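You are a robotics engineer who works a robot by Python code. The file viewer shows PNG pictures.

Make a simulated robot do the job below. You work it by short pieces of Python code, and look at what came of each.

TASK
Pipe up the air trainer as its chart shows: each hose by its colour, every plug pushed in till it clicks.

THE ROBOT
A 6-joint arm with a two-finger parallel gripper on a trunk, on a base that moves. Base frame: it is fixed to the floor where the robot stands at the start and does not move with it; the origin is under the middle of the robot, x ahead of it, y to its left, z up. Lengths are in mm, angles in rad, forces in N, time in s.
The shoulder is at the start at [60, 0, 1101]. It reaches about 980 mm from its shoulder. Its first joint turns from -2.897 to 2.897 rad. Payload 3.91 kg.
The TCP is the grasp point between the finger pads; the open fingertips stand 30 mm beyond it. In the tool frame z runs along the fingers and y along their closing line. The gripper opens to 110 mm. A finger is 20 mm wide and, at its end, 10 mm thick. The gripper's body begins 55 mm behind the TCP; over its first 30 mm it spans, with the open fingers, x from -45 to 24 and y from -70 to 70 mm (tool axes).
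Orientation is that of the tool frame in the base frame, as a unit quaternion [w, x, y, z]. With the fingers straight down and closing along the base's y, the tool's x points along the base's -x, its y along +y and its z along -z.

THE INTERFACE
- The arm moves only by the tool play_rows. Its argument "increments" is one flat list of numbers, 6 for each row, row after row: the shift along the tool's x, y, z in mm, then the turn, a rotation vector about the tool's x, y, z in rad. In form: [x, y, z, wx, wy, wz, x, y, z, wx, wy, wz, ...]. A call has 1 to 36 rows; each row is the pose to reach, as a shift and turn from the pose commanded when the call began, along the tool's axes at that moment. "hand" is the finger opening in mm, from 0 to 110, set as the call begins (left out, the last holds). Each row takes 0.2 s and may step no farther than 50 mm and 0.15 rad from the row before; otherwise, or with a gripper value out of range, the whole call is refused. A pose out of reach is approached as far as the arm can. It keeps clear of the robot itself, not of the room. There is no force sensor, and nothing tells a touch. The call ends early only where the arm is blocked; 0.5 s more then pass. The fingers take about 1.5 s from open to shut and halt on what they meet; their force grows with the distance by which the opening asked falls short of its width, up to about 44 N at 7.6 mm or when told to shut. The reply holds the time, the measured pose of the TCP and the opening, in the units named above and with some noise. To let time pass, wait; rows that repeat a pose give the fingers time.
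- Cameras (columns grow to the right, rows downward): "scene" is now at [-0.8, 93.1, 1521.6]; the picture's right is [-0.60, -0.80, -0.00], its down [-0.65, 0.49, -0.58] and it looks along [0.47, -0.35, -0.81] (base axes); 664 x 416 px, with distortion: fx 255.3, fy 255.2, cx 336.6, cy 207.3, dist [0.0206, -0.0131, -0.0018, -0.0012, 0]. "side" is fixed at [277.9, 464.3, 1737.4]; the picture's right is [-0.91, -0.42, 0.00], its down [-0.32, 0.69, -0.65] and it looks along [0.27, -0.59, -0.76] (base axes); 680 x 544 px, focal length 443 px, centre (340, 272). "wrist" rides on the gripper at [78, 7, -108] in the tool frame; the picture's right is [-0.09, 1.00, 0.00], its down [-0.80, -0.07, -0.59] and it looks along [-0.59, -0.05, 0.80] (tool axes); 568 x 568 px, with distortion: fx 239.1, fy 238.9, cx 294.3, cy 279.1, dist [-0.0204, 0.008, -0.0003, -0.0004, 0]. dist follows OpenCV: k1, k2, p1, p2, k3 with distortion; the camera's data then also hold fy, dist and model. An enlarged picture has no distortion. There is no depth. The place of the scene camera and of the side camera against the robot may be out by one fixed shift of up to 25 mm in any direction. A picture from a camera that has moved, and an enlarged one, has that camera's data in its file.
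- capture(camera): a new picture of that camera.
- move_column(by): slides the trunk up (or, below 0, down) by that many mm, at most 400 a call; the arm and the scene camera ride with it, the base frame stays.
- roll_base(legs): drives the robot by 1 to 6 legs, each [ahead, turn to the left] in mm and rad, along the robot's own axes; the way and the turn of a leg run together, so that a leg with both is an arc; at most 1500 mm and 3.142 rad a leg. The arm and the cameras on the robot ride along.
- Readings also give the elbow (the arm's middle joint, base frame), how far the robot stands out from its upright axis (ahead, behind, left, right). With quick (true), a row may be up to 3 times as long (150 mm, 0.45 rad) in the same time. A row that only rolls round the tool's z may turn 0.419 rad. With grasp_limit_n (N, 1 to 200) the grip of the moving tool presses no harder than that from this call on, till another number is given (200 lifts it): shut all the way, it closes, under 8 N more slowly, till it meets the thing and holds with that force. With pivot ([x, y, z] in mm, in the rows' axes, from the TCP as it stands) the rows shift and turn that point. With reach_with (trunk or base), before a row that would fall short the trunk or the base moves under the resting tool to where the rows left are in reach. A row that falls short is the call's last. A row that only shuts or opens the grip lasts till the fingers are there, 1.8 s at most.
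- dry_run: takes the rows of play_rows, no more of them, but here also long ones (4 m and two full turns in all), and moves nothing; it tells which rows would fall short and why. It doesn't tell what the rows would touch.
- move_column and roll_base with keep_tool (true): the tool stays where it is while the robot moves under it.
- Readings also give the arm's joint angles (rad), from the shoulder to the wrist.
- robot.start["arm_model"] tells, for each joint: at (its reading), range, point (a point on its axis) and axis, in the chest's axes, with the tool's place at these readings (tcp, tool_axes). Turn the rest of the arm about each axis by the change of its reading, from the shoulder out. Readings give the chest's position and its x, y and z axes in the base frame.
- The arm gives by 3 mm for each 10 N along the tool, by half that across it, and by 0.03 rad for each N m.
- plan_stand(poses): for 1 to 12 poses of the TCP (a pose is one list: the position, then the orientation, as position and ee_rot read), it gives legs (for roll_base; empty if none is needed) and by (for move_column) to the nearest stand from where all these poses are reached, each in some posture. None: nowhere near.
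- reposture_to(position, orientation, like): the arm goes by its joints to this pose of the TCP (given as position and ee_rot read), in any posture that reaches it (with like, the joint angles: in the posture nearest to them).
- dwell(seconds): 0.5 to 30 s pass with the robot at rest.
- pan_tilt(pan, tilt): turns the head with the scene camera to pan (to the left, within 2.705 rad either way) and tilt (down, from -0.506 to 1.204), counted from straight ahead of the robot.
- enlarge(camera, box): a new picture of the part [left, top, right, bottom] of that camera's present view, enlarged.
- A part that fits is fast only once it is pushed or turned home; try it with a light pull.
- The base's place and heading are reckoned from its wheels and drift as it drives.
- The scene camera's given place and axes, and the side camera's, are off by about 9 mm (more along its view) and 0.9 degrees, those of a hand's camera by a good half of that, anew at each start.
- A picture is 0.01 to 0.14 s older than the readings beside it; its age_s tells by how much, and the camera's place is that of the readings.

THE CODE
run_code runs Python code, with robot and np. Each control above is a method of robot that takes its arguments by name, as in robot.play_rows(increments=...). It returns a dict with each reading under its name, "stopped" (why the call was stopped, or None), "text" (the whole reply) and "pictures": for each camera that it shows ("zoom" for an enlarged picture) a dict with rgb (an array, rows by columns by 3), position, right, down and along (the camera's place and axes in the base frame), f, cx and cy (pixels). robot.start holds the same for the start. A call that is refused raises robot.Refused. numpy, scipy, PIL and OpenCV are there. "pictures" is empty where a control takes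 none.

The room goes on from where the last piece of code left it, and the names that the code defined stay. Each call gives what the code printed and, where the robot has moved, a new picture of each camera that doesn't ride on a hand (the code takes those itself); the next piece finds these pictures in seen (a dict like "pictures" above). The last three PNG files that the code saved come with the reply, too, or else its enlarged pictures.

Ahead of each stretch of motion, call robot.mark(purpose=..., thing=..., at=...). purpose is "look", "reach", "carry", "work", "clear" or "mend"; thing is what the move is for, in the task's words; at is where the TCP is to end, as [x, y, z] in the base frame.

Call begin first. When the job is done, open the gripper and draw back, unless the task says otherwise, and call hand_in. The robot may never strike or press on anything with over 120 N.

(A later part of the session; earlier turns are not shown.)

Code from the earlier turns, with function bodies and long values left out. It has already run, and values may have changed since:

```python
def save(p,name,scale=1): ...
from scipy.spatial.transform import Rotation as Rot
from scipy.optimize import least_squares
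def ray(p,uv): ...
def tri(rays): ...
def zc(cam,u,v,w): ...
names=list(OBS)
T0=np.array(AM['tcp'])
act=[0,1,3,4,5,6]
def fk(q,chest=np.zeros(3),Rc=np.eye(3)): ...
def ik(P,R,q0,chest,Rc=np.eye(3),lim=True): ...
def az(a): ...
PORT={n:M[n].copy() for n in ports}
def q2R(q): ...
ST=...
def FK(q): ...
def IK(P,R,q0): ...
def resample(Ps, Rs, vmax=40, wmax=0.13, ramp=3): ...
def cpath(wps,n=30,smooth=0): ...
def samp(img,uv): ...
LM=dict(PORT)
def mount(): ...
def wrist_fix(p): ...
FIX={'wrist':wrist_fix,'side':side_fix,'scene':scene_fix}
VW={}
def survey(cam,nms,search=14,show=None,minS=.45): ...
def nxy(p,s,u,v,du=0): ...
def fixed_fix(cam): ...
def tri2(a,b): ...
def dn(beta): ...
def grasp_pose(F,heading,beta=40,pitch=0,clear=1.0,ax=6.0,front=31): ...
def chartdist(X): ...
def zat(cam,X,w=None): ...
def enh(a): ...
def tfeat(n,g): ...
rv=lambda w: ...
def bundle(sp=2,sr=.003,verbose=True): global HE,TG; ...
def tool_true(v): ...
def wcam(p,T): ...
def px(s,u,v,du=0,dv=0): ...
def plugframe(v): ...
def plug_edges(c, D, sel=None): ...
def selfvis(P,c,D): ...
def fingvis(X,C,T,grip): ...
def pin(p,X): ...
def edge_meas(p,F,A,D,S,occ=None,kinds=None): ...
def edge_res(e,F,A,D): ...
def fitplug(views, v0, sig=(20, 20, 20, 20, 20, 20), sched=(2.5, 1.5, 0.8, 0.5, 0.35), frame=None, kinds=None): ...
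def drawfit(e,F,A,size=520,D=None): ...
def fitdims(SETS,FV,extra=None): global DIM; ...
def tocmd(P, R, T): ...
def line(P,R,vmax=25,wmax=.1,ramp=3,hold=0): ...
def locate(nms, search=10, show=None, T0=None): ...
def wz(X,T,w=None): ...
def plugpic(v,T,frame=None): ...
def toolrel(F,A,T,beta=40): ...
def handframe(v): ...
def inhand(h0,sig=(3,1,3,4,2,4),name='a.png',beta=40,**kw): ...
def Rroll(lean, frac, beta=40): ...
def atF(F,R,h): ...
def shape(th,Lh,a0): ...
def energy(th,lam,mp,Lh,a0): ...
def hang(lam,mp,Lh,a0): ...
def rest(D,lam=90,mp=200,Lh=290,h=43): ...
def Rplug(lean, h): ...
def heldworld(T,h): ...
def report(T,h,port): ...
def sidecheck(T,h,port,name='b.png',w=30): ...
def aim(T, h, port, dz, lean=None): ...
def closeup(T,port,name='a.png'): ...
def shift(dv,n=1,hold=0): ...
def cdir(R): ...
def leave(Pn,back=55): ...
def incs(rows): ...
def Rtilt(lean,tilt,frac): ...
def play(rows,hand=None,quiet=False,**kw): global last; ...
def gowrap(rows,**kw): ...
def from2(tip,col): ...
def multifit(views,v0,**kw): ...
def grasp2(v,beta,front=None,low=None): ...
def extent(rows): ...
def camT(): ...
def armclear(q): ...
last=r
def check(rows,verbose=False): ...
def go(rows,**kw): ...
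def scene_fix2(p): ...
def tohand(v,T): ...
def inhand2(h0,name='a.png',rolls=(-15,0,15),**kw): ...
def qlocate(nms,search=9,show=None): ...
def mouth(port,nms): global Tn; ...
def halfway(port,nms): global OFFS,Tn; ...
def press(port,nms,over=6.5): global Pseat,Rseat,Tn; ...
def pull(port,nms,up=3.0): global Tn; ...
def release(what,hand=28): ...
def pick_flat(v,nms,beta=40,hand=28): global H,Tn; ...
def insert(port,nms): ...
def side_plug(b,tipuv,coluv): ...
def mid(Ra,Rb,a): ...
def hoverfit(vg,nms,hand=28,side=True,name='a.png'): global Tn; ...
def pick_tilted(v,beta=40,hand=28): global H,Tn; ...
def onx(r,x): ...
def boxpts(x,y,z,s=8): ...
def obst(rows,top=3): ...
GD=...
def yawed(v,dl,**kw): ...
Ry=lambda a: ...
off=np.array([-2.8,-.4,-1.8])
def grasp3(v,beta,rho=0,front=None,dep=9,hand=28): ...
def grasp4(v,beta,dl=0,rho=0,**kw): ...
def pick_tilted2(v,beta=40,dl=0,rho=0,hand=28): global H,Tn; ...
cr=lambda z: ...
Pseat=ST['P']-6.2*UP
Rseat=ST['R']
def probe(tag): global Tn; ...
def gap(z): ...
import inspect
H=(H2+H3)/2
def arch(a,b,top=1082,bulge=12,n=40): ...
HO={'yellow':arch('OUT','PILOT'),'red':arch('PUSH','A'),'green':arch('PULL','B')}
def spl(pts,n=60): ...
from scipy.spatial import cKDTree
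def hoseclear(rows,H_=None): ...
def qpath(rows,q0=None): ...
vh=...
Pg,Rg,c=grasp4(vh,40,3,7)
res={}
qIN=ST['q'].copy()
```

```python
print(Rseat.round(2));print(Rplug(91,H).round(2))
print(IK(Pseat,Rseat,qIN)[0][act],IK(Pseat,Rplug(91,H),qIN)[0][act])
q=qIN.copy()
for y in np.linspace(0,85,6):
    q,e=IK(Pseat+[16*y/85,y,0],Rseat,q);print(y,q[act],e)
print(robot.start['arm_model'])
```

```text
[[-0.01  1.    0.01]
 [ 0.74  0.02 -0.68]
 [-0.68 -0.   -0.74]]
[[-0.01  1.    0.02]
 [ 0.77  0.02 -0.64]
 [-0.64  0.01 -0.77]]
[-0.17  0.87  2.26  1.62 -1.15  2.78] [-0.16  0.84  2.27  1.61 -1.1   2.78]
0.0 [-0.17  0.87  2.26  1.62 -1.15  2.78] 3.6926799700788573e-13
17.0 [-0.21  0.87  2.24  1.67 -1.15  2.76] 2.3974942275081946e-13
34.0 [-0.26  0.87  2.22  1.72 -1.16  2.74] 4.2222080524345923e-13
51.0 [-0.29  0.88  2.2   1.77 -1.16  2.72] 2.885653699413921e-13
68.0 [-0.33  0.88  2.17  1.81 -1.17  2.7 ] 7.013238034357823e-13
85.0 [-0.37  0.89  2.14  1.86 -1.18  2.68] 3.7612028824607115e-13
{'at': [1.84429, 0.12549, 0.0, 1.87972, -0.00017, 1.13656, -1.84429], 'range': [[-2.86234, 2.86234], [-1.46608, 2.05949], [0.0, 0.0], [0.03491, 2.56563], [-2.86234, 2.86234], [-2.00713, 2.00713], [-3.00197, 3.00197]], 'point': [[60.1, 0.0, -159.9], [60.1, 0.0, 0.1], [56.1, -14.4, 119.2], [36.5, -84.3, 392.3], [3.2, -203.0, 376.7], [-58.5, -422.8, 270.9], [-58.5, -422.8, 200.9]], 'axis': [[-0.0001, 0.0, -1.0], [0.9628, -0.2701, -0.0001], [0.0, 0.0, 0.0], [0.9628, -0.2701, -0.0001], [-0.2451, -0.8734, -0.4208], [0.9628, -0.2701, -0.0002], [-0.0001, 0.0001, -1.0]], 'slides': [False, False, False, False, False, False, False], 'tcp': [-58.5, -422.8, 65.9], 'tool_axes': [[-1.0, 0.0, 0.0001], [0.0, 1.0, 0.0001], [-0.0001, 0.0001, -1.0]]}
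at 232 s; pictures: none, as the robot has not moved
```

```python
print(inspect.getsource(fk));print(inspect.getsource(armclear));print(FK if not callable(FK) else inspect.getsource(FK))
def globs(f): return [n for n in f.__code__.co_names if n in globals() and not callable(globals()[n]) and not inspect.ismodule(globals()[n])]
import types
used={}
for n,f in list(globals().items()):
    if isinstance(f,types.FunctionType) and f.__globals__ is globals():
        def names(c):
            s=set()
            import dis
            for i in dis.get_instructions(c):
                if i.opname=='LOAD_GLOBAL': s.add(i.argval)
            for k in c.co_consts:
                if isinstance(k,types.CodeType): s|=names(k)
            return s
        for g in names(f.__code__):
            if g in globals() and not callable(globals()[g]) and not inspect.ismodule(globals()[g]): used.setdefault(g,[]).append(n)
print({k:v[:4] for k,v in used.items()})
```

```text
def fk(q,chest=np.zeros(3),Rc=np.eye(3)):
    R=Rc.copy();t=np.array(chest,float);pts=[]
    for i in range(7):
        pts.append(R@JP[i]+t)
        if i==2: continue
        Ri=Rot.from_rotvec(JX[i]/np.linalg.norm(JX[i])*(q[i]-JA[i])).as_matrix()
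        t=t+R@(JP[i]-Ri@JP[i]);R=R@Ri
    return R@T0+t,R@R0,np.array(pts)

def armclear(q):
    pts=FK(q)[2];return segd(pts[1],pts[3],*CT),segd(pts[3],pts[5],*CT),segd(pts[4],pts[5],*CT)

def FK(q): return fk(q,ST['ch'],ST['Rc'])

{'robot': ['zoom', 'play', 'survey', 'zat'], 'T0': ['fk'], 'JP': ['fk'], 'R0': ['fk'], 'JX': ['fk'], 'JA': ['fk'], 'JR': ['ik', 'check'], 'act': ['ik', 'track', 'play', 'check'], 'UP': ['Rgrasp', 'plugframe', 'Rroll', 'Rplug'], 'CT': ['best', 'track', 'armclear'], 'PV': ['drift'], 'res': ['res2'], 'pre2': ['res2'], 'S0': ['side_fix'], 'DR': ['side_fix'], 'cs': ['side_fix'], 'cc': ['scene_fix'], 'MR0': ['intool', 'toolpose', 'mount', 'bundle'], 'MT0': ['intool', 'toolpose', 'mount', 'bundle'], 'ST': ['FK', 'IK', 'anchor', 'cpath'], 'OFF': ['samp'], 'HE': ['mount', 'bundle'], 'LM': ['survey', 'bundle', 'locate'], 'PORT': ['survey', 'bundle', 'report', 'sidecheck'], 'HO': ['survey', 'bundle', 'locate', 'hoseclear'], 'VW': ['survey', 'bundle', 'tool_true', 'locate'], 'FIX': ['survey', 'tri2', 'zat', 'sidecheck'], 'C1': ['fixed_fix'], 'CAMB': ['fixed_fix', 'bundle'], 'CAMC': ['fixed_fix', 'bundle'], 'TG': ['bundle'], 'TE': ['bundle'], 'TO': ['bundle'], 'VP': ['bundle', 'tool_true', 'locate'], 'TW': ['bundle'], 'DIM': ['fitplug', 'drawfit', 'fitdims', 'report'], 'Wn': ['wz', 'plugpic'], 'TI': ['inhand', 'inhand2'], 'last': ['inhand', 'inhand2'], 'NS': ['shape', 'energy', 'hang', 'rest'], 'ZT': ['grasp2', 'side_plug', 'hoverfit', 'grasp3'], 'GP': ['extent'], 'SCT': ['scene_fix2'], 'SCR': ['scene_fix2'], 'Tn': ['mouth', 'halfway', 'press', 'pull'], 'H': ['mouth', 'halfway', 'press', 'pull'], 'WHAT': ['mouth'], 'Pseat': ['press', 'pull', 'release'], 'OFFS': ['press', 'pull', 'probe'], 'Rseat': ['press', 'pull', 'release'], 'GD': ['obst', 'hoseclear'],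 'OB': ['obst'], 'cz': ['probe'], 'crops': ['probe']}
at 232 s; pictures: none, as the robot has not moved
```

```python
HOSE=HO
def hoseclear(rows,H_=None):
    H_=H_ or HOSE;out={}
    for n,L_ in H_.items():
        T_=cKDTree(L_);d_=[T_.query(P+GD@R.T)[0].min() for P,R in rows];out[n]=(round(min(d_)),int(np.argmin(d_)))
    return out
R0=np.array(robot.start['arm_model']['tool_axes']).T;print(R0,T0)
p_,r_,_=FK(ST['q']);print(p_-np.array(last['position']),Rot.from_matrix(r_@q2R(last['ee_rot']).T).as_rotvec())
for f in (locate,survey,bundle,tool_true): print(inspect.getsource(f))
print(type(VW),len(VW),LM.keys())
```

```text
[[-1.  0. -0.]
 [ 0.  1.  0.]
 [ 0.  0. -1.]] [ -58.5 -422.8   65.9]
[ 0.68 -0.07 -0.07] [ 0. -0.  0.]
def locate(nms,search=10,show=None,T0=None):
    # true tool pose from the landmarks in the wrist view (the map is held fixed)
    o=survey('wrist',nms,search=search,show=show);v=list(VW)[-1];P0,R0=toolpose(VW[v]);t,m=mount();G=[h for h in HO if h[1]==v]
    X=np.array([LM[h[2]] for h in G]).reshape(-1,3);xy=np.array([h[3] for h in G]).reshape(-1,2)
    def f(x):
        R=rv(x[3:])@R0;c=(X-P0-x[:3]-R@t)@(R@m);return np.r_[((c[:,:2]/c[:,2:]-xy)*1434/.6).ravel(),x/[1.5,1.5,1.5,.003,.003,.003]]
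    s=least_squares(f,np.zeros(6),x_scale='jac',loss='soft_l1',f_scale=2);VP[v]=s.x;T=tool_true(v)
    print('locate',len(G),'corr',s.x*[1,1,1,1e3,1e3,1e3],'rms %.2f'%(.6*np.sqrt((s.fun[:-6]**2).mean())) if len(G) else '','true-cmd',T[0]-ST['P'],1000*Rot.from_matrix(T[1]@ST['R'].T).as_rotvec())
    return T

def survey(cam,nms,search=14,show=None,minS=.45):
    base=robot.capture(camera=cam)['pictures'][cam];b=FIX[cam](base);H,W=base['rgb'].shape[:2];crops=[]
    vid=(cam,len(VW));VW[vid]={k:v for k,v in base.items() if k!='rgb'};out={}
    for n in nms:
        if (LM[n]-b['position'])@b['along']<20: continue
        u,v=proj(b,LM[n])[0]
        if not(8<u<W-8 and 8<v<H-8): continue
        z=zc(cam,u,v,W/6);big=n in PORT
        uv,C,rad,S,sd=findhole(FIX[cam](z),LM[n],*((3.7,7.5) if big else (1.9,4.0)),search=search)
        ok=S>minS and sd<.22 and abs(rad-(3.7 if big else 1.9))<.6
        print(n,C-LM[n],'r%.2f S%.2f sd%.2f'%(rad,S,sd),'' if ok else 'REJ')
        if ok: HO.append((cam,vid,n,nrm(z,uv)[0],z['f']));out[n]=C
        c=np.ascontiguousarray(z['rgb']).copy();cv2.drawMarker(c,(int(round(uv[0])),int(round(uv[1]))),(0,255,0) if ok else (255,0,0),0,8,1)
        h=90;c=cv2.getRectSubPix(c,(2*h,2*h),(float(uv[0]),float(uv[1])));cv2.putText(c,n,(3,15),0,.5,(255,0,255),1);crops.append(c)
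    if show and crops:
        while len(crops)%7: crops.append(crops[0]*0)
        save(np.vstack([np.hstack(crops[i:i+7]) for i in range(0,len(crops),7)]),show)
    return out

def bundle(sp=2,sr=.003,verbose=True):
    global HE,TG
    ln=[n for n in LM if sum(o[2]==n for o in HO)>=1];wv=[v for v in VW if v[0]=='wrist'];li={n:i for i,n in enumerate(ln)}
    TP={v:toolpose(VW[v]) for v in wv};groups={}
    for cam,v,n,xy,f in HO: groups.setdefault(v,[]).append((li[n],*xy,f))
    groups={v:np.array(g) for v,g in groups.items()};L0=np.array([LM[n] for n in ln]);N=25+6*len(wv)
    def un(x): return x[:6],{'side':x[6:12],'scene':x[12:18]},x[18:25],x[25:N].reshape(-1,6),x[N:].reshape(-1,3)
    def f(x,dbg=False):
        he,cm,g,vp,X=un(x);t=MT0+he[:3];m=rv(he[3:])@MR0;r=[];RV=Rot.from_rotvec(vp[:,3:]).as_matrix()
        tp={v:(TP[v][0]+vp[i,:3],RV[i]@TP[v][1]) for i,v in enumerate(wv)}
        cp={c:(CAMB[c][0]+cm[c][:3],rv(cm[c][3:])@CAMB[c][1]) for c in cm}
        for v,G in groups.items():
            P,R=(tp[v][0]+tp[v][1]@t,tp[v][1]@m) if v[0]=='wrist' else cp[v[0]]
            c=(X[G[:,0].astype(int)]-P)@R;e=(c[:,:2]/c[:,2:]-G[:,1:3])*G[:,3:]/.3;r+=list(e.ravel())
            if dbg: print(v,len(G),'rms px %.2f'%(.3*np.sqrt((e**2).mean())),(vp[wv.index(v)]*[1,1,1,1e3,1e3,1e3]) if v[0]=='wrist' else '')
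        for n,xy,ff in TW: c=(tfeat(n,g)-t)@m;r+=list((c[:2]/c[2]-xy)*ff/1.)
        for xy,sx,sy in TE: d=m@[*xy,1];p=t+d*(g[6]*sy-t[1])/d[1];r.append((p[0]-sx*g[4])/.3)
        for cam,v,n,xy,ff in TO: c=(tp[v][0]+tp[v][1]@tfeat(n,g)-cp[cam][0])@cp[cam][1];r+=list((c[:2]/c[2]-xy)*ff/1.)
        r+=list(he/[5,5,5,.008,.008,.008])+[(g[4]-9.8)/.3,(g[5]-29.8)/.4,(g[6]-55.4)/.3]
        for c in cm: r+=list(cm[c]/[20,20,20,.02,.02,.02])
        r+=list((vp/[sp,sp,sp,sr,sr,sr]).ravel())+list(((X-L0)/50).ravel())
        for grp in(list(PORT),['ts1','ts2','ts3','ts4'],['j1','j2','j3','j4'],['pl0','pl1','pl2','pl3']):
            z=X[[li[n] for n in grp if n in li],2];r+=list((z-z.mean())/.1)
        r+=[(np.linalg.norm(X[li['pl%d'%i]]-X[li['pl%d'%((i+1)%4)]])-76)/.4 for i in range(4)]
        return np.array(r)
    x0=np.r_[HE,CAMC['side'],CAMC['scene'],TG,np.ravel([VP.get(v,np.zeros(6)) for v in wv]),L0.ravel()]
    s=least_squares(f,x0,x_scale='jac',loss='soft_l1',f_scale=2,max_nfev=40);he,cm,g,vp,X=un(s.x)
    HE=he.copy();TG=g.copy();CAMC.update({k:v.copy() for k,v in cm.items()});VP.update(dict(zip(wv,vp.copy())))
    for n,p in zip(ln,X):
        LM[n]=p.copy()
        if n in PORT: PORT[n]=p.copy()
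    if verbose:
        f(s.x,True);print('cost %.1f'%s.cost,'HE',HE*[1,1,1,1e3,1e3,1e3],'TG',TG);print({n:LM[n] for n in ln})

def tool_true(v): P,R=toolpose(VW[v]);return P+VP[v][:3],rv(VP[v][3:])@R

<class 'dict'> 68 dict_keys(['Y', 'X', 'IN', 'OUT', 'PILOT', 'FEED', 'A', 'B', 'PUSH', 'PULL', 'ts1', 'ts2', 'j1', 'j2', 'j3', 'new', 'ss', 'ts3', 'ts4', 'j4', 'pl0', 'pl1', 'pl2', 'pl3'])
at 232 s; pictures: none, as the robot has not moved
```

```python
HO=[]
plans={}
Rn=ST['R'];Fn=ST['P']+Rn@H[:3]
for L in (70,85):
  Re=Rplug(L,H);Pe=atF(PORT['X']+[0,0,12.8+14]-off,Re,H)[0]
  for name,(a,b) in {'s':(.12,.55),'t':(.2,.65)}.items():
    wps=[atF(Fn+[-18,8,55],mid(Rn,Re,a*.3),H),atF([665,-660,975],mid(Rn,Re,a+.15),H),atF([575,-575,985],mid(Rn,Re,b+.2),H),atF(PORT['X']+[4,0,65],Re,H),(Pe,Re)]
    rows=resample(*cpath(wps,smooth=14),vmax=32,wmax=.12);plans[L,name]=rows
    Q,E,_=qpath(rows)
    print(L,name,len(rows),'err %.1f'%E,'J7 max %.2f'%Q[:,5].max(),'J6 min %.2f'%Q[:,4].min(),'dq %.2f'%np.abs(np.diff(Q,axis=0)).max(),hoseclear(rows),obst(rows[:-4]));check(rows)
    print('  seated pose',obst([(Pe-[0,0,33],Re)],4))
```

```text
70 s 20 err 0.0 J7 max 2.94 J6 min 0.26 dq 0.12 {'yellow': (35, 5), 'red': (56, 1), 'green': (80, 0)} {'cube': 39, 'sample': 64, 'supply': 71}
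rows 20 ik err 0.0 max dq 0.11 joint margin 0.06 arm-chart 176 xmax 767 ymin -796 zmin 876 chart 110 q end [-0.17  0.69  2.04 -0.75  0.95  2.71]
  seated pose {'supply': 0, 'sample': 60, 'gcap': 69, 'probe': 73}
70 t 20 err 0.0 J7 max 2.92 J6 min 0.26 dq 0.13 {'yellow': (43, 5), 'red': (58, 0), 'green': (80, 0)} {'cube': 39, 'sample': 61, 'supply': 73}
rows 20 ik err 0.0 max dq 0.11 joint margin 0.08 arm-chart 176 xmax 768 ymin -796 zmin 876 chart 110 q end [-0.17  0.69  2.04 -0.75  0.95  2.71]
  seated pose {'supply': 0, 'sample': 60, 'gcap': 69, 'probe': 73}
85 s 22 err 0.0 J7 max 2.91 J6 min 0.25 dq 0.12 {'yellow': (33, 5), 'red': (56, 1), 'green': (80, 0)} {'cube': 39, 'sample': 68, 'supply': 70}
rows 22 ik err 0.0 max dq 0.11 joint margin 0.09 arm-chart 158 xmax 767 ymin -796 zmin 876 chart 89 q end [-0.2   0.64  2.15 -0.96  0.84  2.71]
  seated pose {'supply': 0, 'probe': 36, 'gcap': 75, 'sample': 104}
85 t 22 err 0.0 J7 max 2.89 J6 min 0.26 dq 0.13 {'yellow': (42, 5), 'red': (58, 0), 'green': (80, 0)} {'cube': 38, 'sample': 62, 'supply': 72}
rows 22 ik err 0.0 max dq 0.10 joint margin 0.11 arm-chart 158 xmax 768 ymin -796 zmin 876 chart 89 q end [-0.2   0.64  2.15 -0.96  0.84  2.71]
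  seated pose {'supply': 0, 'probe': 36, 'gcap': 75, 'sample': 104}
at 232 s; pictures: none, as the robot has not moved
```

```python
L=75;a,b=.2,.65
Re=Rplug(L,H);Pe=atF(PORT['X']+[0,0,12.8+14]-off,Re,H)[0]
wps=[atF(Fn+[-18,8,55],mid(Rn,Re,a*.3)@rv([0,0,-.03]),H),atF([665,-660,975],mid(Rn,Re,a+.15)@rv([0,0,-.09]),H),atF([575,-575,985],mid(Rn,Re,b+.2)@rv([0,0,-.02]),H),atF(PORT['X']+[4,0,65],Re,H),(Pe,Re)]
rows=resample(*cpath(wps,smooth=14),vmax=32,wmax=.12);Q,E,_=qpath(rows);print(E,Q[:,5].max(),hoseclear(rows),obst(rows[:-4]))
if E<.5 and Q[:,5].max()<2.9:
    robot.mark(purpose='carry',thing='black plug to supply X',at=[float(x) for x in Pe])
    if go(rows) is not None:
        NM=['X','Y','ts1','ts2','ts3','ts4','j1','j2','j3','FEED','pl0','pl1','pl2','pl3']
        Tn=locate(NM,search=9,show='b.png')
        H2,_=inhand2(H,rolls=(H[5],),sig=(1.5,1,1.5,1.5,1,5));report(Tn,H2,'X')
        save(robot.capture(camera='wrist')['pictures']['wrist']['rgb'],'c.png')
```

```text
3.729079922718913e-11 2.8533438899429853 {'yellow': (43, 0), 'red': (58, 0), 'green': (80, 0)} {'cube': 38, 'sample': 62, 'supply': 73}
rows 20 ik err 0.0 max dq 0.10 joint margin 0.15 arm-chart 171 xmax 768 ymin -796 zmin 877 chart 103 q end [-0.18  0.67  2.08 -0.81  0.92  2.71]
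t 236.3 cmd [ 506.59 -532.62  964.56] meas-cmd [-3.19 -0.88 -1.56] rot mrad [ 4.18 -1.95  0.96] grip 11.3 q [-0.18  0.67  2.09 -0.82  0.91  2.71]
X [-0.3  0.5  0. ] r3.79 S0.90 sd0.06 
Y [-0.46  0.91  0.  ] r3.59 S1.08 sd0.06 
ts1 [-0.22  0.72  0.  ] r1.81 S1.05 sd0.08 
ts3 [1.37 0.69 0.  ] r1.82 S0.17 sd0.67 REJ
ts4 [2.08 5.25 0.  ] r0.83 S0.01 sd0.13 REJ
FEED [-5.15 -0.17  0.  ] r3.26 S0.27 sd1.00 REJ
locate 3 corr [ 0.23 -0.84  0.35  2.18 -0.59 -0.22] rms 0.97 true-cmd [-2.82 -0.9  -0.86] [ 4.09 -2.08 -3.11]
   [ 6.31 -0.03 34.85 39.7  -0.25 16.69] 0.30
in tool: front 30.84 side -0.03 low 17.41 | beta 39.70 yaw -0.25
tip - X [ 0.31 -0.02 14.95] axis [  0.53   0.31 -57.3 ]
at 238 s; pictures: scene, side, b.png, a.png, c.png
```

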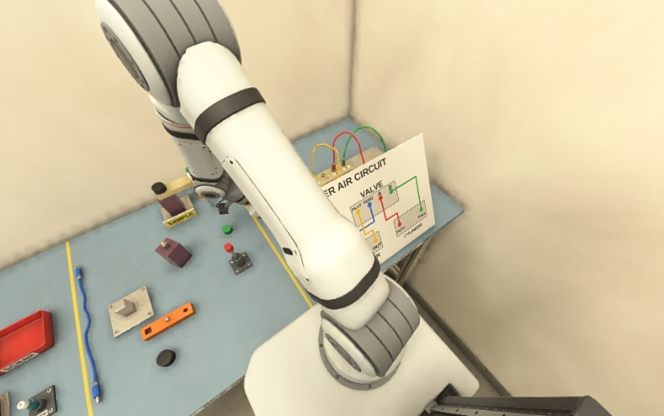

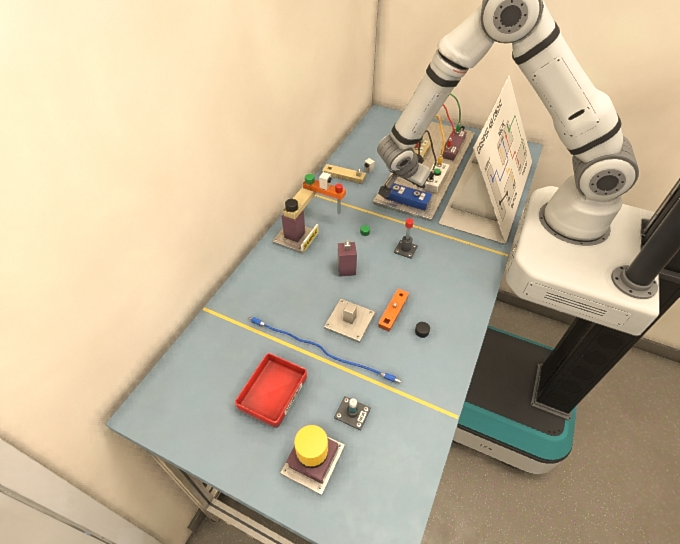

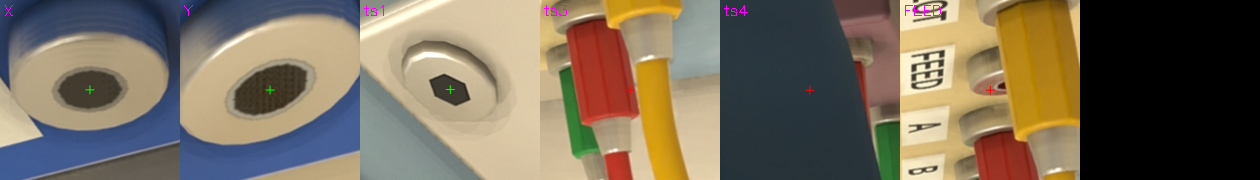

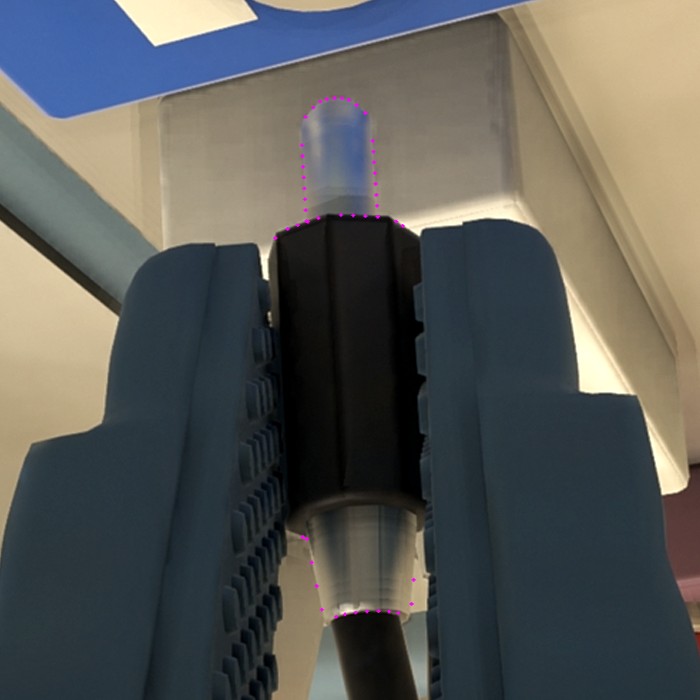

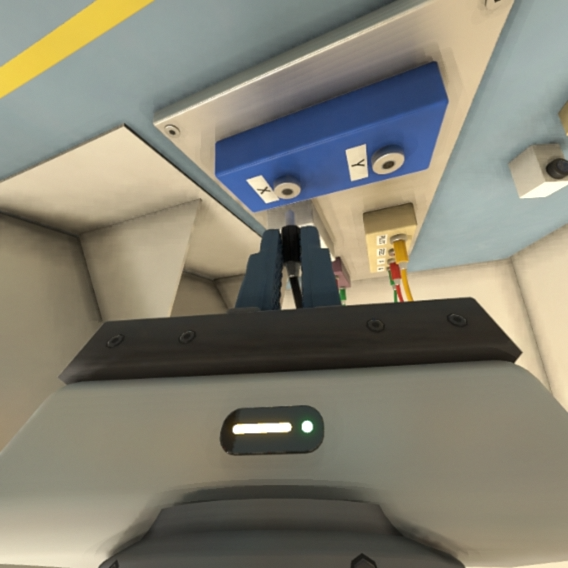

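```python
NM=['X','Y','ts1']
H=(H+H2)/2;H[:3]+=.5*dn(H[3])[1]
WHAT='black plug into supply X'
insert('X',NM)
```

```text
locate 3 corr [ 0.86 -0.47  0.34 -0.9  -0.65 -0.37] rms 0.14 true-cmd [-2.47 -0.3  -0.92] [ 0.42 -3.06 -2.46] | rej []
tip - X [0.4  0.44 4.  ] axis [  0.06  -0.21 -57.3 ]
locate 2 corr [ 1.52  0.48 -0.47  0.17  0.29  0.46] rms 0.02 true-cmd [-2.33 -0.06 -0.74] [-5.93 -0.97 -4.23] | rej []
tip - X [ 0.02 -0.03 -6.2 ] axis [ -0.12  -0.36 -57.3 ]
locate 2 corr [ 0.99  0.27 -0.6   0.38  1.88  1.35] rms 0.05 true-cmd [-2.01  2.06  5.23] [-11.19  -3.4   -2.46] | rej []
tip - X [ -0.04  -0.09 -12.84] axis [  0.02  -0.66 -57.3 ]
press force about 26 N
locate 2 corr [0.8  0.56 0.37 0.16 0.15 0.17] rms 0.01 true-cmd [-2.66 -1.33 -4.06] [ 1.59 -2.   -4.59] | rej []
tip - X [ -0.04  -0.07 -12.85] axis [ -0.06   0.07 -57.3 ]
pull force about 13 N
HOLDS
at 243 s; pictures: scene, side, a.png, b.png, c.png
```

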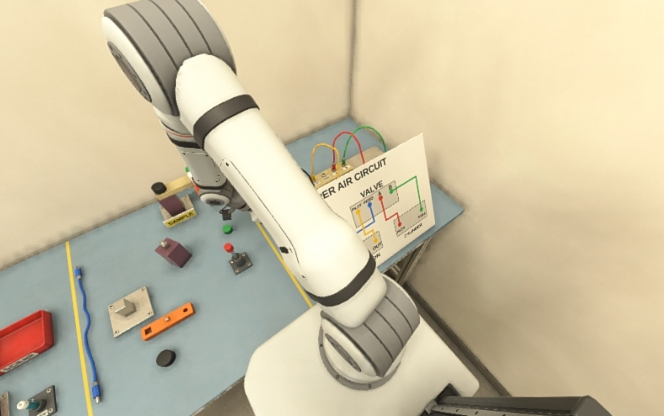

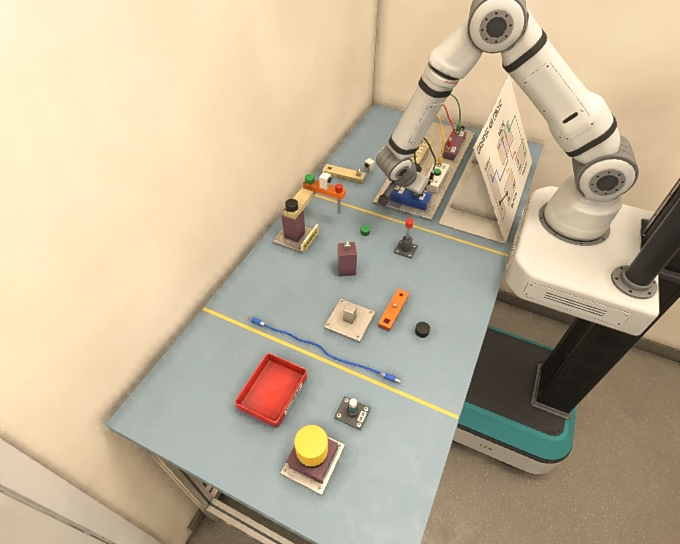

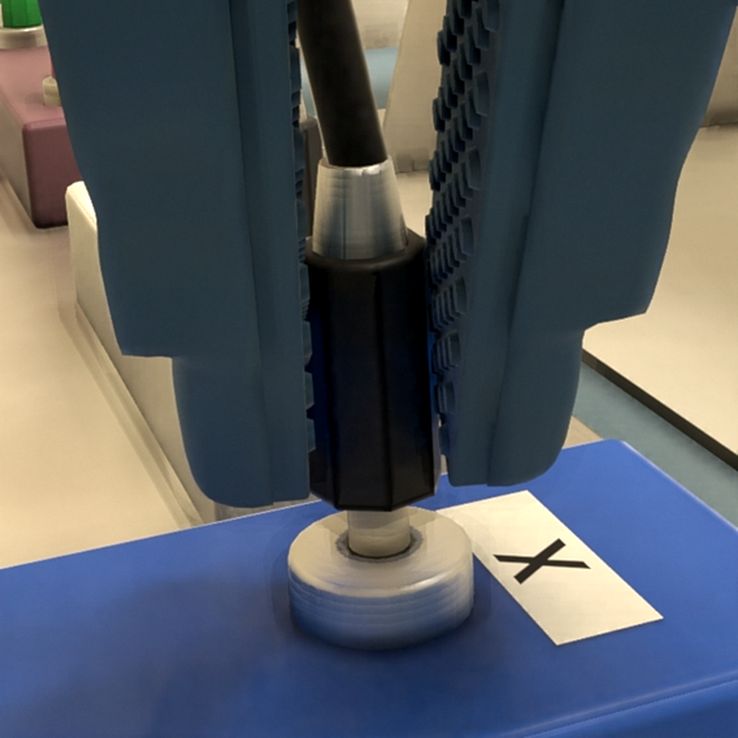

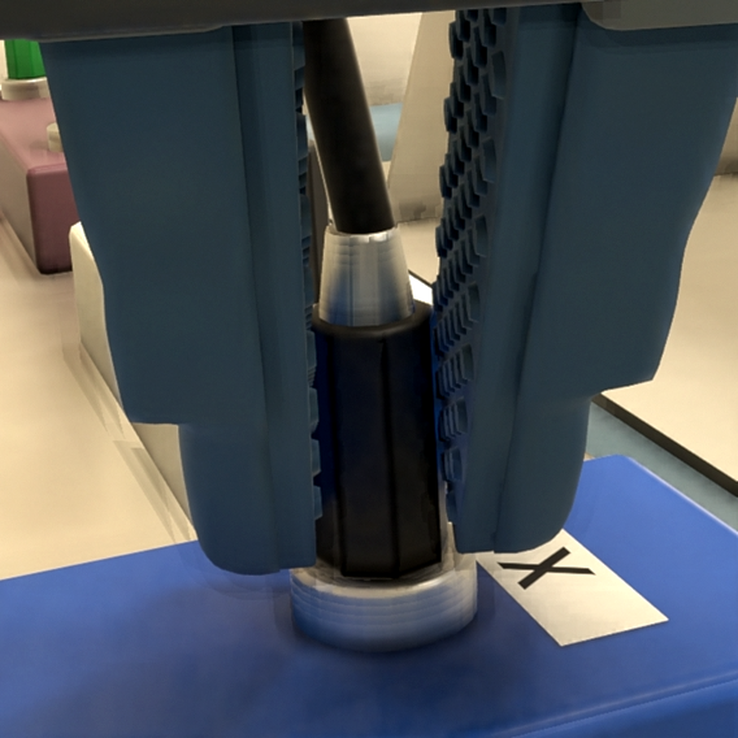

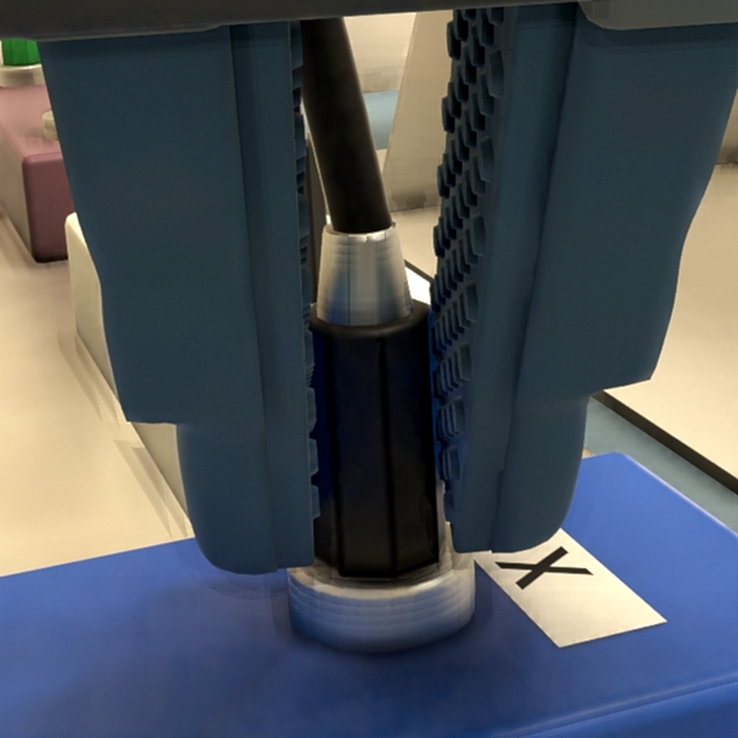

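```python
b1=FIX['side'](zat('side',np.array([365,15,868.]),50));b2=FIX['scene'](zat('scene',np.array([365,15,868.]),60))
b3=FIX['side'](zat('side',np.array([700,10,868.]),50));b4=FIX['scene'](zat('scene',np.array([700,10,868.]),60))
save(np.vstack([b1['rgb'],b3['rgb']]),'a.png');save(np.vstack([b2['rgb'],b4['rgb']]),'b.png')
z=FIX['side'](zc('side',330,330,260));save(z['rgb'],'c.png')
print(b1['rgb'].shape,b2['rgb'].shape)
```

```text
(544, 680, 3) (415, 664, 3)
at 243 s; pictures: a.png, b.png, c.png
```

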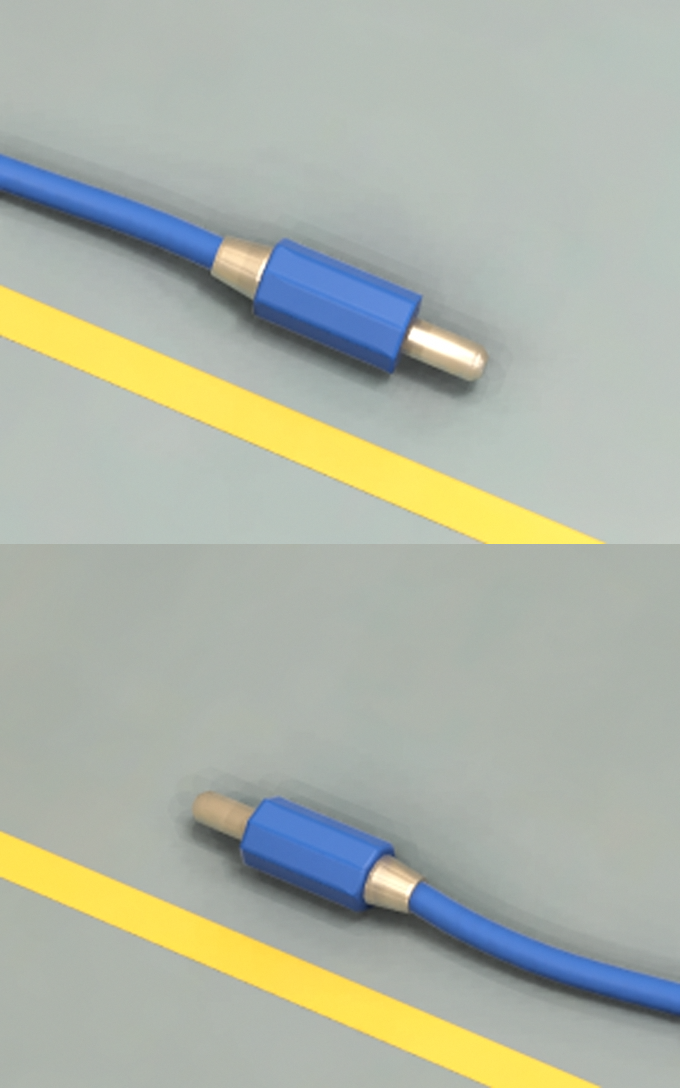

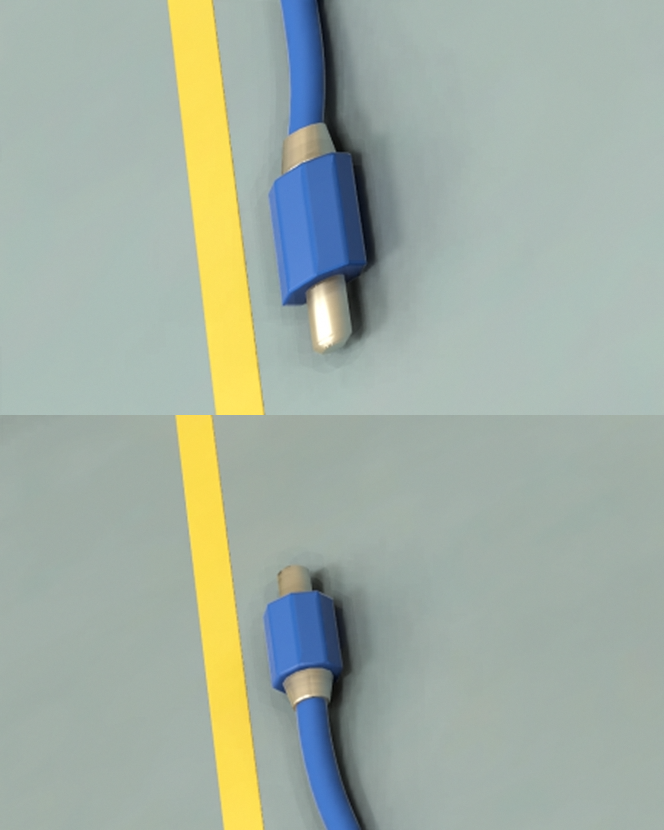

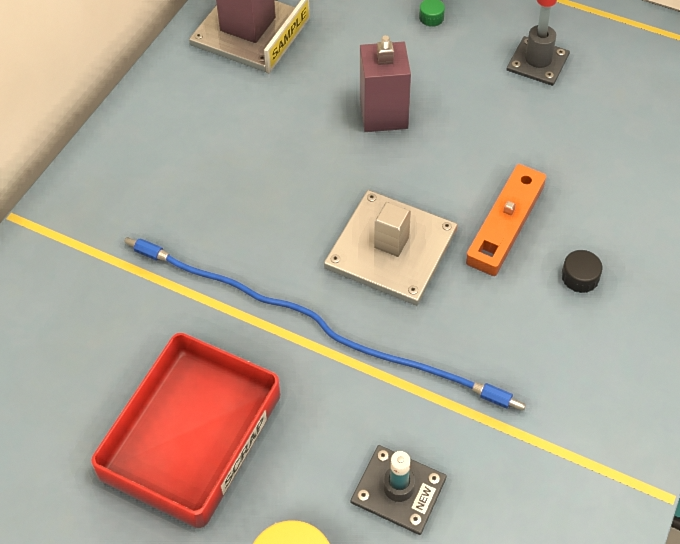

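```python
def tr(*r): return tri(list(r))[0]
vb=from2(tr(ray(b1,(488,366)),ray(b2,(332,350))),tr(ray(b1,(217,254)),ray(b2,(308,130))));print(vb)
vb,sd,E,m=multifit([(b1,None),(b2,None)],vb,sig=(5,5,3,6,2,15),sched=(2,1.5,.8,.5));print(vb,m)
save(np.hstack([drawfit(E[0],*plugframe(vb)),drawfit(E[1],*plugframe(vb))]),'a.png')
vf=from2(tr(ray(b3,(193,259)),ray(b4,(292,152))),tr(ray(b3,(416,351)),ray(b4,(312,288))));print(vf)
qK=ST['q'].copy();qK[act]=[0.41,0.94,1.58,0.47,0.24,2.72]
for port,dirs in (('Y',(-35,-45,-55)),('FEED',(-42,-52))):
  for dr in dirs:
    vv=np.r_[(PORT[port]+az(dr)*268)[:2],869,dr,28,0];print(port,dr,vv[:2])
    for dl,rho in((10,0),(10,8),(20,0),(20,8),(25,8)):
        Pg,Rg,c=grasp4(vv,40,dl,rho);q,e=IK(Pg,Rg,qK);print('   ',dl,rho,'c %.1f'%c,q[act],'%.1f'%e,extent([(Pg,Rg)]),hoseclear([(Pg,Rg)]))
Hs=np.array([5,0,36.3,40,0,0.])
for L in (-10,0,10,20,30):
    Re=Rplug(L,Hs);Pe=atF(PORT['FEED'],Re,Hs)[0];q,e=IK(Pe,Re,qK);print('FEED',L,q[act],'%.1f'%e,extent([(Pe,Re)]),hoseclear([(Pe,Re)]),obst([(Pe,Re)]))
for vv in (vb,vf):
    Pg,Rg=grasp_pose(vv[:3],vv[3],40)
    for seed in ([-1,.5,2,1,1.5,.5],[-.8,1,1.5,-1,.5,-2]):
        qq=ST['q'].copy();qq[act]=seed;q,e=IK(Pg,Rg,qq);print(Pg,q[act],'%.1f'%e,obst([(Pg,Rg)]))
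```

```text
length 45.9
[351.55  19.89 867.1  179.2   -1.49   0.  ]
[351.68  20.04 866.87 179.51   0.07  -3.61] 0.3607788917096001
length 45.4
[711.93  18.14 866.84  -0.     0.03   0.  ]
Y -35 [ 782.98 -704.18]
    10 0 c 6.4 [0.32 0.99 1.46 0.24 0.28 3.  ] 24.0 xmax 821 ymin -751 zmin 868 chart 293 {'yellow': (92, 0), 'red': (125, 0), 'green': (151, 0)}
    10 8 c 3.6 [0.33 0.99 1.46 0.35 0.28 3.  ] 11.5 xmax 812 ymin -759 zmin 865 chart 285 {'yellow': (80, 0), 'red': (115, 0), 'green': (141, 0)}
    20 0 c 6.4 [0.31 1.   1.43 0.1  0.33 3.  ] 3.7 xmax 822 ymin -756 zmin 868 chart 289 {'yellow': (86, 0), 'red': (122, 0), 'green': (145, 0)}
    20 8 c 3.6 [0.34 1.   1.42 0.34 0.35 2.86] 0.0 xmax 817 ymin -764 zmin 865 chart 284 {'yellow': (78, 0), 'red': (106, 0), 'green': (136, 0)}
    25 8 c 3.6 [0.35 1.01 1.41 0.42 0.38 2.7 ] 0.0 xmax 818 ymin -767 zmin 865 chart 284 {'yellow': (80, 0), 'red': (103, 0), 'green': (135, 0)}
Y -45 [ 752.95 -739.97]
    10 0 c 6.4 [0.38 0.96 1.56 0.34 0.19 3.  ] 34.3 xmax 790 ymin -780 zmin 868 chart 270 {'yellow': (69, 0), 'red': (88, 0), 'green': (115, 0)}
    10 8 c 3.6 [0.39 0.96 1.56 0.45 0.19 3.  ] 20.2 xmax 777 ymin -796 zmin 865 chart 259 {'yellow': (58, 0), 'red': (79, 0), 'green': (106, 0)}
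    20 0 c 6.4 [0.38 0.97 1.52 0.19 0.26 3.  ] 16.0 xmax 792 ymin -785 zmin 868 chart 265 {'yellow': (63, 0), 'red': (85, 0), 'green': (107, 0)}
    20 8 c 3.6 [0.39 0.97 1.51 0.31 0.27 3.  ] 3.2 xmax 783 ymin -793 zmin 865 chart 257 {'yellow': (56, 0), 'red': (75, 0), 'green': (97, 0)}
    25 8 c 3.6 [0.39 0.97 1.5  0.35 0.3  2.88] 0.0 xmax 786 ymin -795 zmin 865 chart 257 {'yellow': (58, 0), 'red': (70, 0), 'green': (94, 0)}
Y -55 [ 717.17 -769.99]
    10 0 c 6.4 [0.43 0.92 1.67 0.46 0.09 3.  ] 42.1 xmax 751 ymin -812 zmin 868 chart 245 {'yellow': (46, 0), 'red': (52, 0), 'green': (81, 0)}
    10 8 c 3.6 [0.43 0.92 1.67 0.57 0.09 3.  ] 26.2 xmax 745 ymin -826 zmin 865 chart 232 {'yellow': (36, 0), 'red': (43, 0), 'green': (70, 0)}
    20 0 c 6.4 [0.43 0.93 1.62 0.3  0.17 3.  ] 26.2 xmax 755 ymin -809 zmin 868 chart 237 {'yellow': (40, 0), 'red': (46, 0), 'green': (71, 0)}
    20 8 c 3.6 [0.44 0.93 1.62 0.41 0.18 3.  ] 11.8 xmax 743 ymin -825 zmin 865 chart 226 {'yellow': (35, 0), 'red': (37, 0), 'green': (62, 0)}
    25 8 c 3.6 [0.44 0.93 1.6  0.34 0.22 3.  ] 3.6 xmax 746 ymin -824 zmin 865 chart 225 {'yellow': (36, 0), 'red': (37, 0), 'green': (56, 0)}
FEED -42 [ 777.44 -912.9 ]
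    10 0 c 6.4 [0.57 1.19 1.01 0.12 0.55 3.  ] 13.7 xmax 815 ymin -954 zmin 868 chart 294 {'yellow': (167, 0), 'red': (110, 0), 'green': (97, 0)}
    10 8 c 3.6 [0.59 1.19 1.02 0.24 0.55 3.  ] 6.8 xmax 803 ymin -969 zmin 865 chart 283 {'yellow': (175, 0), 'red': (110, 0), 'green': (88, 0)}
    20 0 c 6.4 [0.57 1.2  0.99 0.12 0.58 2.87] 0.0 xmax 817 ymin -960 zmin 868 chart 290 {'yellow': (174, 0), 'red': (112, 0), 'green': (93, 0)}
    20 8 c 3.6 [0.6  1.21 0.96 0.29 0.62 2.81] 0.0 xmax 809 ymin -967 zmin 865 chart 282 {'yellow': (187, 0), 'red': (117, 0), 'green': (90, 0)}
    25 8 c 3.6 [0.61 1.22 0.94 0.33 0.66 2.69] 0.0 xmax 811 ymin -970 zmin 865 chart 282 {'yellow': (193, 0), 'red': (122, 0), 'green': (92, 0)}
FEED -52 [ 743.27 -944.76]
    10 0 c 6.4 [0.64 1.14 1.12 0.2  0.46 3.  ] 29.4 xmax 778 ymin -987 zmin 868 chart 269 {'yellow': (169, 0), 'red': (102, 0), 'green': (79, 0)}
    10 8 c 3.6 [0.65 1.14 1.14 0.33 0.45 3.  ] 20.5 xmax 769 ymin -1001 zmin 865 chart 257 {'yellow': (175, 0), 'red': (101, 0), 'green': (70, 0)}
    20 0 c 6.4 [0.62 1.16 1.07 0.09 0.53 3.  ] 5.2 xmax 782 ymin -985 zmin 868 chart 262 {'yellow': (175, 0), 'red': (103, 0), 'green': (75, 0)}
    20 8 c 3.6 [0.64 1.17 1.06 0.23 0.55 2.98] 0.0 xmax 771 ymin -999 zmin 865 chart 252 {'yellow': (186, 0), 'red': (108, 0), 'green': (71, 0)}
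    25 8 c 3.6 [0.65 1.17 1.04 0.29 0.58 2.84] 0.0 xmax 774 ymin -998 zmin 865 chart 251 {'yellow': (192, 0), 'red': (113, 0), 'green': (73, 0)}
FEED -10 [ 0.41  1.13  1.12 -0.14  1.58  2.97] 0.0 xmax 762 ymin -813 zmin 907 chart 257 {'yellow': (14, 0), 'red': (13, 0), 'green': (39, 0)} {'cube': 70, 'button': 92, 'tanbar': 117}
FEED 0 [ 0.37  1.11  1.16 -0.23  1.53  2.87] 0.0 xmax 763 ymin -796 zmin 907 chart 260 {'yellow': (14, 0), 'red': (14, 0), 'green': (50, 0)} {'cube': 68, 'button': 87, 'tanbar': 109}
FEED 10 [ 0.33  1.09  1.22 -0.32  1.47  2.78] 0.0 xmax 765 ymin -788 zmin 907 chart 257 {'yellow': (13, 0), 'red': (14, 0), 'green': (57, 0)} {'cube': 65, 'button': 83, 'tanbar': 106}
FEED 20 [ 0.3   1.06  1.29 -0.4   1.4   2.69] 0.0 xmax 761 ymin -779 zmin 907 chart 253 {'yellow': (11, 0), 'red': (14, 0), 'green': (57, 0)} {'cube': 50, 'button': 79, 'tanbar': 88}
FEED 30 [ 0.27  1.02  1.37 -0.49  1.32  2.62] 0.0 xmax 751 ymin -769 zmin 907 chart 247 {'yellow': (8, 0), 'red': (17, 0), 'green': (59, 0)} {'cube': 44, 'tanbar': 66, 'button': 77}
[382.68  19.77 888.81] [-0.84  1.24  1.11  0.62  1.47  0.57] 0.0 {'newcell': 39, 'post': 45, 'tray': 63}
[382.68  19.77 888.81] [-0.84  1.24  1.11 -2.52 -1.47 -2.57] 0.0 {'newcell': 39, 'post': 45, 'tray': 63}
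[680.93  18.14 888.78] [-0.86  1.22  1.17  1.7  -0.63  2.05] 0.0 {'tray': 13, 'post': 83, 'newcell': 132}
[680.93  18.14 888.78] [-0.86  1.22  1.17 -1.44  0.63 -1.09] 0.0 {'tray': 13, 'post': 83, 'newcell': 132}
at 243 s; pictures: a.png
```

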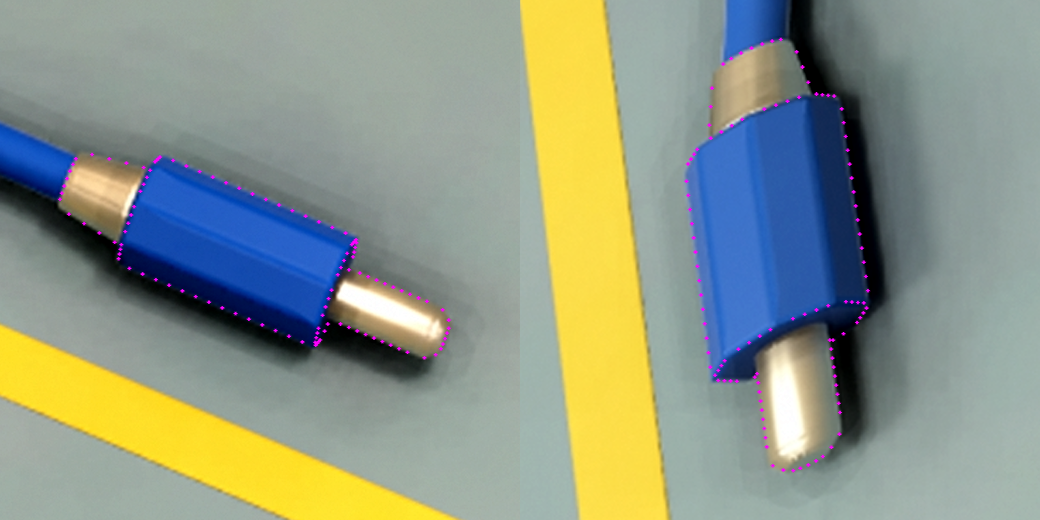

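```python
def Q7(v): q_=np.zeros(7);q_[act]=v;return q_
def jdense(qs,n=30,smooth=14):
    qs=np.array(qs);D_=np.vstack([qs[:1]]+[np.linspace(qs[i],qs[i+1],n+1)[1:] for i in range(len(qs)-1)]);N_=len(D_)
    return np.array([D_[i-min(smooth,i,N_-1-i):i+min(smooth,i,N_-1-i)+1].mean(0) for i in range(N_)])
def jrows(qs,vmax=40,wmax=.13,jmax=.2,ramp=3,smooth=14):
    D_=jdense(qs,smooth=smooth);T_=[FK(q_)[:2] for q_ in D_];Ps=np.array([t[0] for t in T_]);Rs=Rot.from_matrix(np.array([t[1] for t in T_]))
    c_=np.maximum.reduce([np.linalg.norm(np.diff(Ps,axis=0),axis=1)/vmax,(Rs[:-1].inv()*Rs[1:]).magnitude()/wmax,np.abs(np.diff(D_,axis=0)).max(1)/jmax,np.full(len(D_)-1,1e-7)])
    s_=np.r_[0,np.cumsum(c_)];n=1
    while True:
        k=np.arange(n);w=np.minimum(1,np.minimum(k+1,n-k)/(ramp+.0))
        if w.sum()>=s_[-1]: break
        n+=1
    t_=np.minimum(np.cumsum(w)/w.sum()*s_[-1],s_[-1]);QQ=np.array([[np.interp(x,s_,D_[:,i]) for i in range(7)] for x in t_])
    return [(FK(q_)[0],Rot.from_matrix(FK(q_)[1]).as_matrix()) for q_ in QQ],QQ
def qat(P,wrist,q0):
    # arm joints that put the TCP at P with the given wrist joints
    s_=least_squares(lambda v:FK(Q7(np.r_[v,wrist]))[0]-P,q0[act][:3]);return Q7(np.r_[s_.x,wrist])
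HOSE['black']=arch('X','IN')
Pg,Rg=grasp_pose(vb[:3],vb[3],40);Ph=Pg+[0,0,45]-off
qa=IK(Pseat,Rseat,ST['q'])[0];qb=IK(Pseat-Rseat[:,2]*55+[0,6,0],Rseat,qa)[0];qe=IK(Ph,Rg,Q7([-0.84,1.24,1.11,0.62,1.47,0.57]))[0]
wr=lambda a:(qb[act]*(1-a)+qe[act]*a)[3:]
qc=qat(np.array([505,-400,1050.]),wr(.16),qb);qd=qat(np.array([415,-90,1020.]),wr(.8),qe)
rows,QQ=jrows([qa,qb,qc,qd,qe],vmax=44,wmax=.135)
keep=ST['P'].copy();ST['P']=Pseat.copy();print(check(rows),obst(rows[3:],6),hoseclear(rows[4:]));ST['P']=keep
print(np.array([r_[0] for r_ in rows]).round()[::3]);print(np.abs(rows[-1][0]-Ph).max())
```

```text
rows 21 ik err 0.0 max dq 0.14 joint margin 0.27 arm-chart 173 xmax 595 ymin -555 zmin 909 chart 126 q end [-0.84  1.16  1.15  0.62  1.51  0.6 ]
True {'probe': 42, 'newcell': 59, 'purple': 62, 'post': 74, 'sample': 77, 'tray': 92} {'yellow': (267, 0), 'red': (354, 0), 'green': (398, 0), 'black': (125, 0)}
[[ 510. -523.  947.]
 [ 513. -437. 1021.]
 [ 498. -339. 1034.]
 [ 477. -252. 1026.]
 [ 451. -169. 1017.]
 [ 422.  -87. 1004.]
 [ 396.   -5.  958.]]
1.1368683772161603e-13
at 243 s; pictures: none, as the robot has not moved
```

```python
qc=qat(np.array([505,-400,1070.]),wr(.16),qb);qd=qat(np.array([410,-80,1030.]),wr(.82),qe)
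rows,QQ=jrows([qa,qb,qc,qd,qe],vmax=44,wmax=.135)
keep=ST['P'].copy();ST['P']=Pseat.copy();ok=check(rows);print(obst(rows[3:],4));ST['P']=keep
if ok:
    release('black plug in supply X')
    robot.mark(purpose='reach',thing='first plug of the blue hose',at=[float(x) for x in Pg])
    if gowrap(rows) is not None:
        vh=hoverfit(vb,[])
        z=FIX['side'](zc('side',420,150,130));save(z['rgb'],'b.png')
        save(robot.capture(camera='wrist')['pictures']['wrist']['rgb'],'c.png')
```

```text
rows 21 ik err 0.0 max dq 0.14 joint margin 0.27 arm-chart 173 xmax 595 ymin -555 zmin 909 chart 123 q end [-0.84  1.16  1.15  0.62  1.51  0.6 ]
{'probe': 58, 'newcell': 59, 'purple': 68, 'post': 74}
t 248.8 cmd [385.48  20.17 935.61] meas-cmd [-3.08  0.33 -3.21] rot mrad [ 1.91 -6.18  3.16] grip 28.5 q [-0.84  1.15  1.16  0.62  1.5   0.59]
[352.06  20.38 866.31 179.53  -0.32   0.04] [0.13 0.02 0.32 0.07 0.4  0.54] 0.16 tip z 4.8
at 249 s; pictures: scene, side, a.png, b.png, c.png
```

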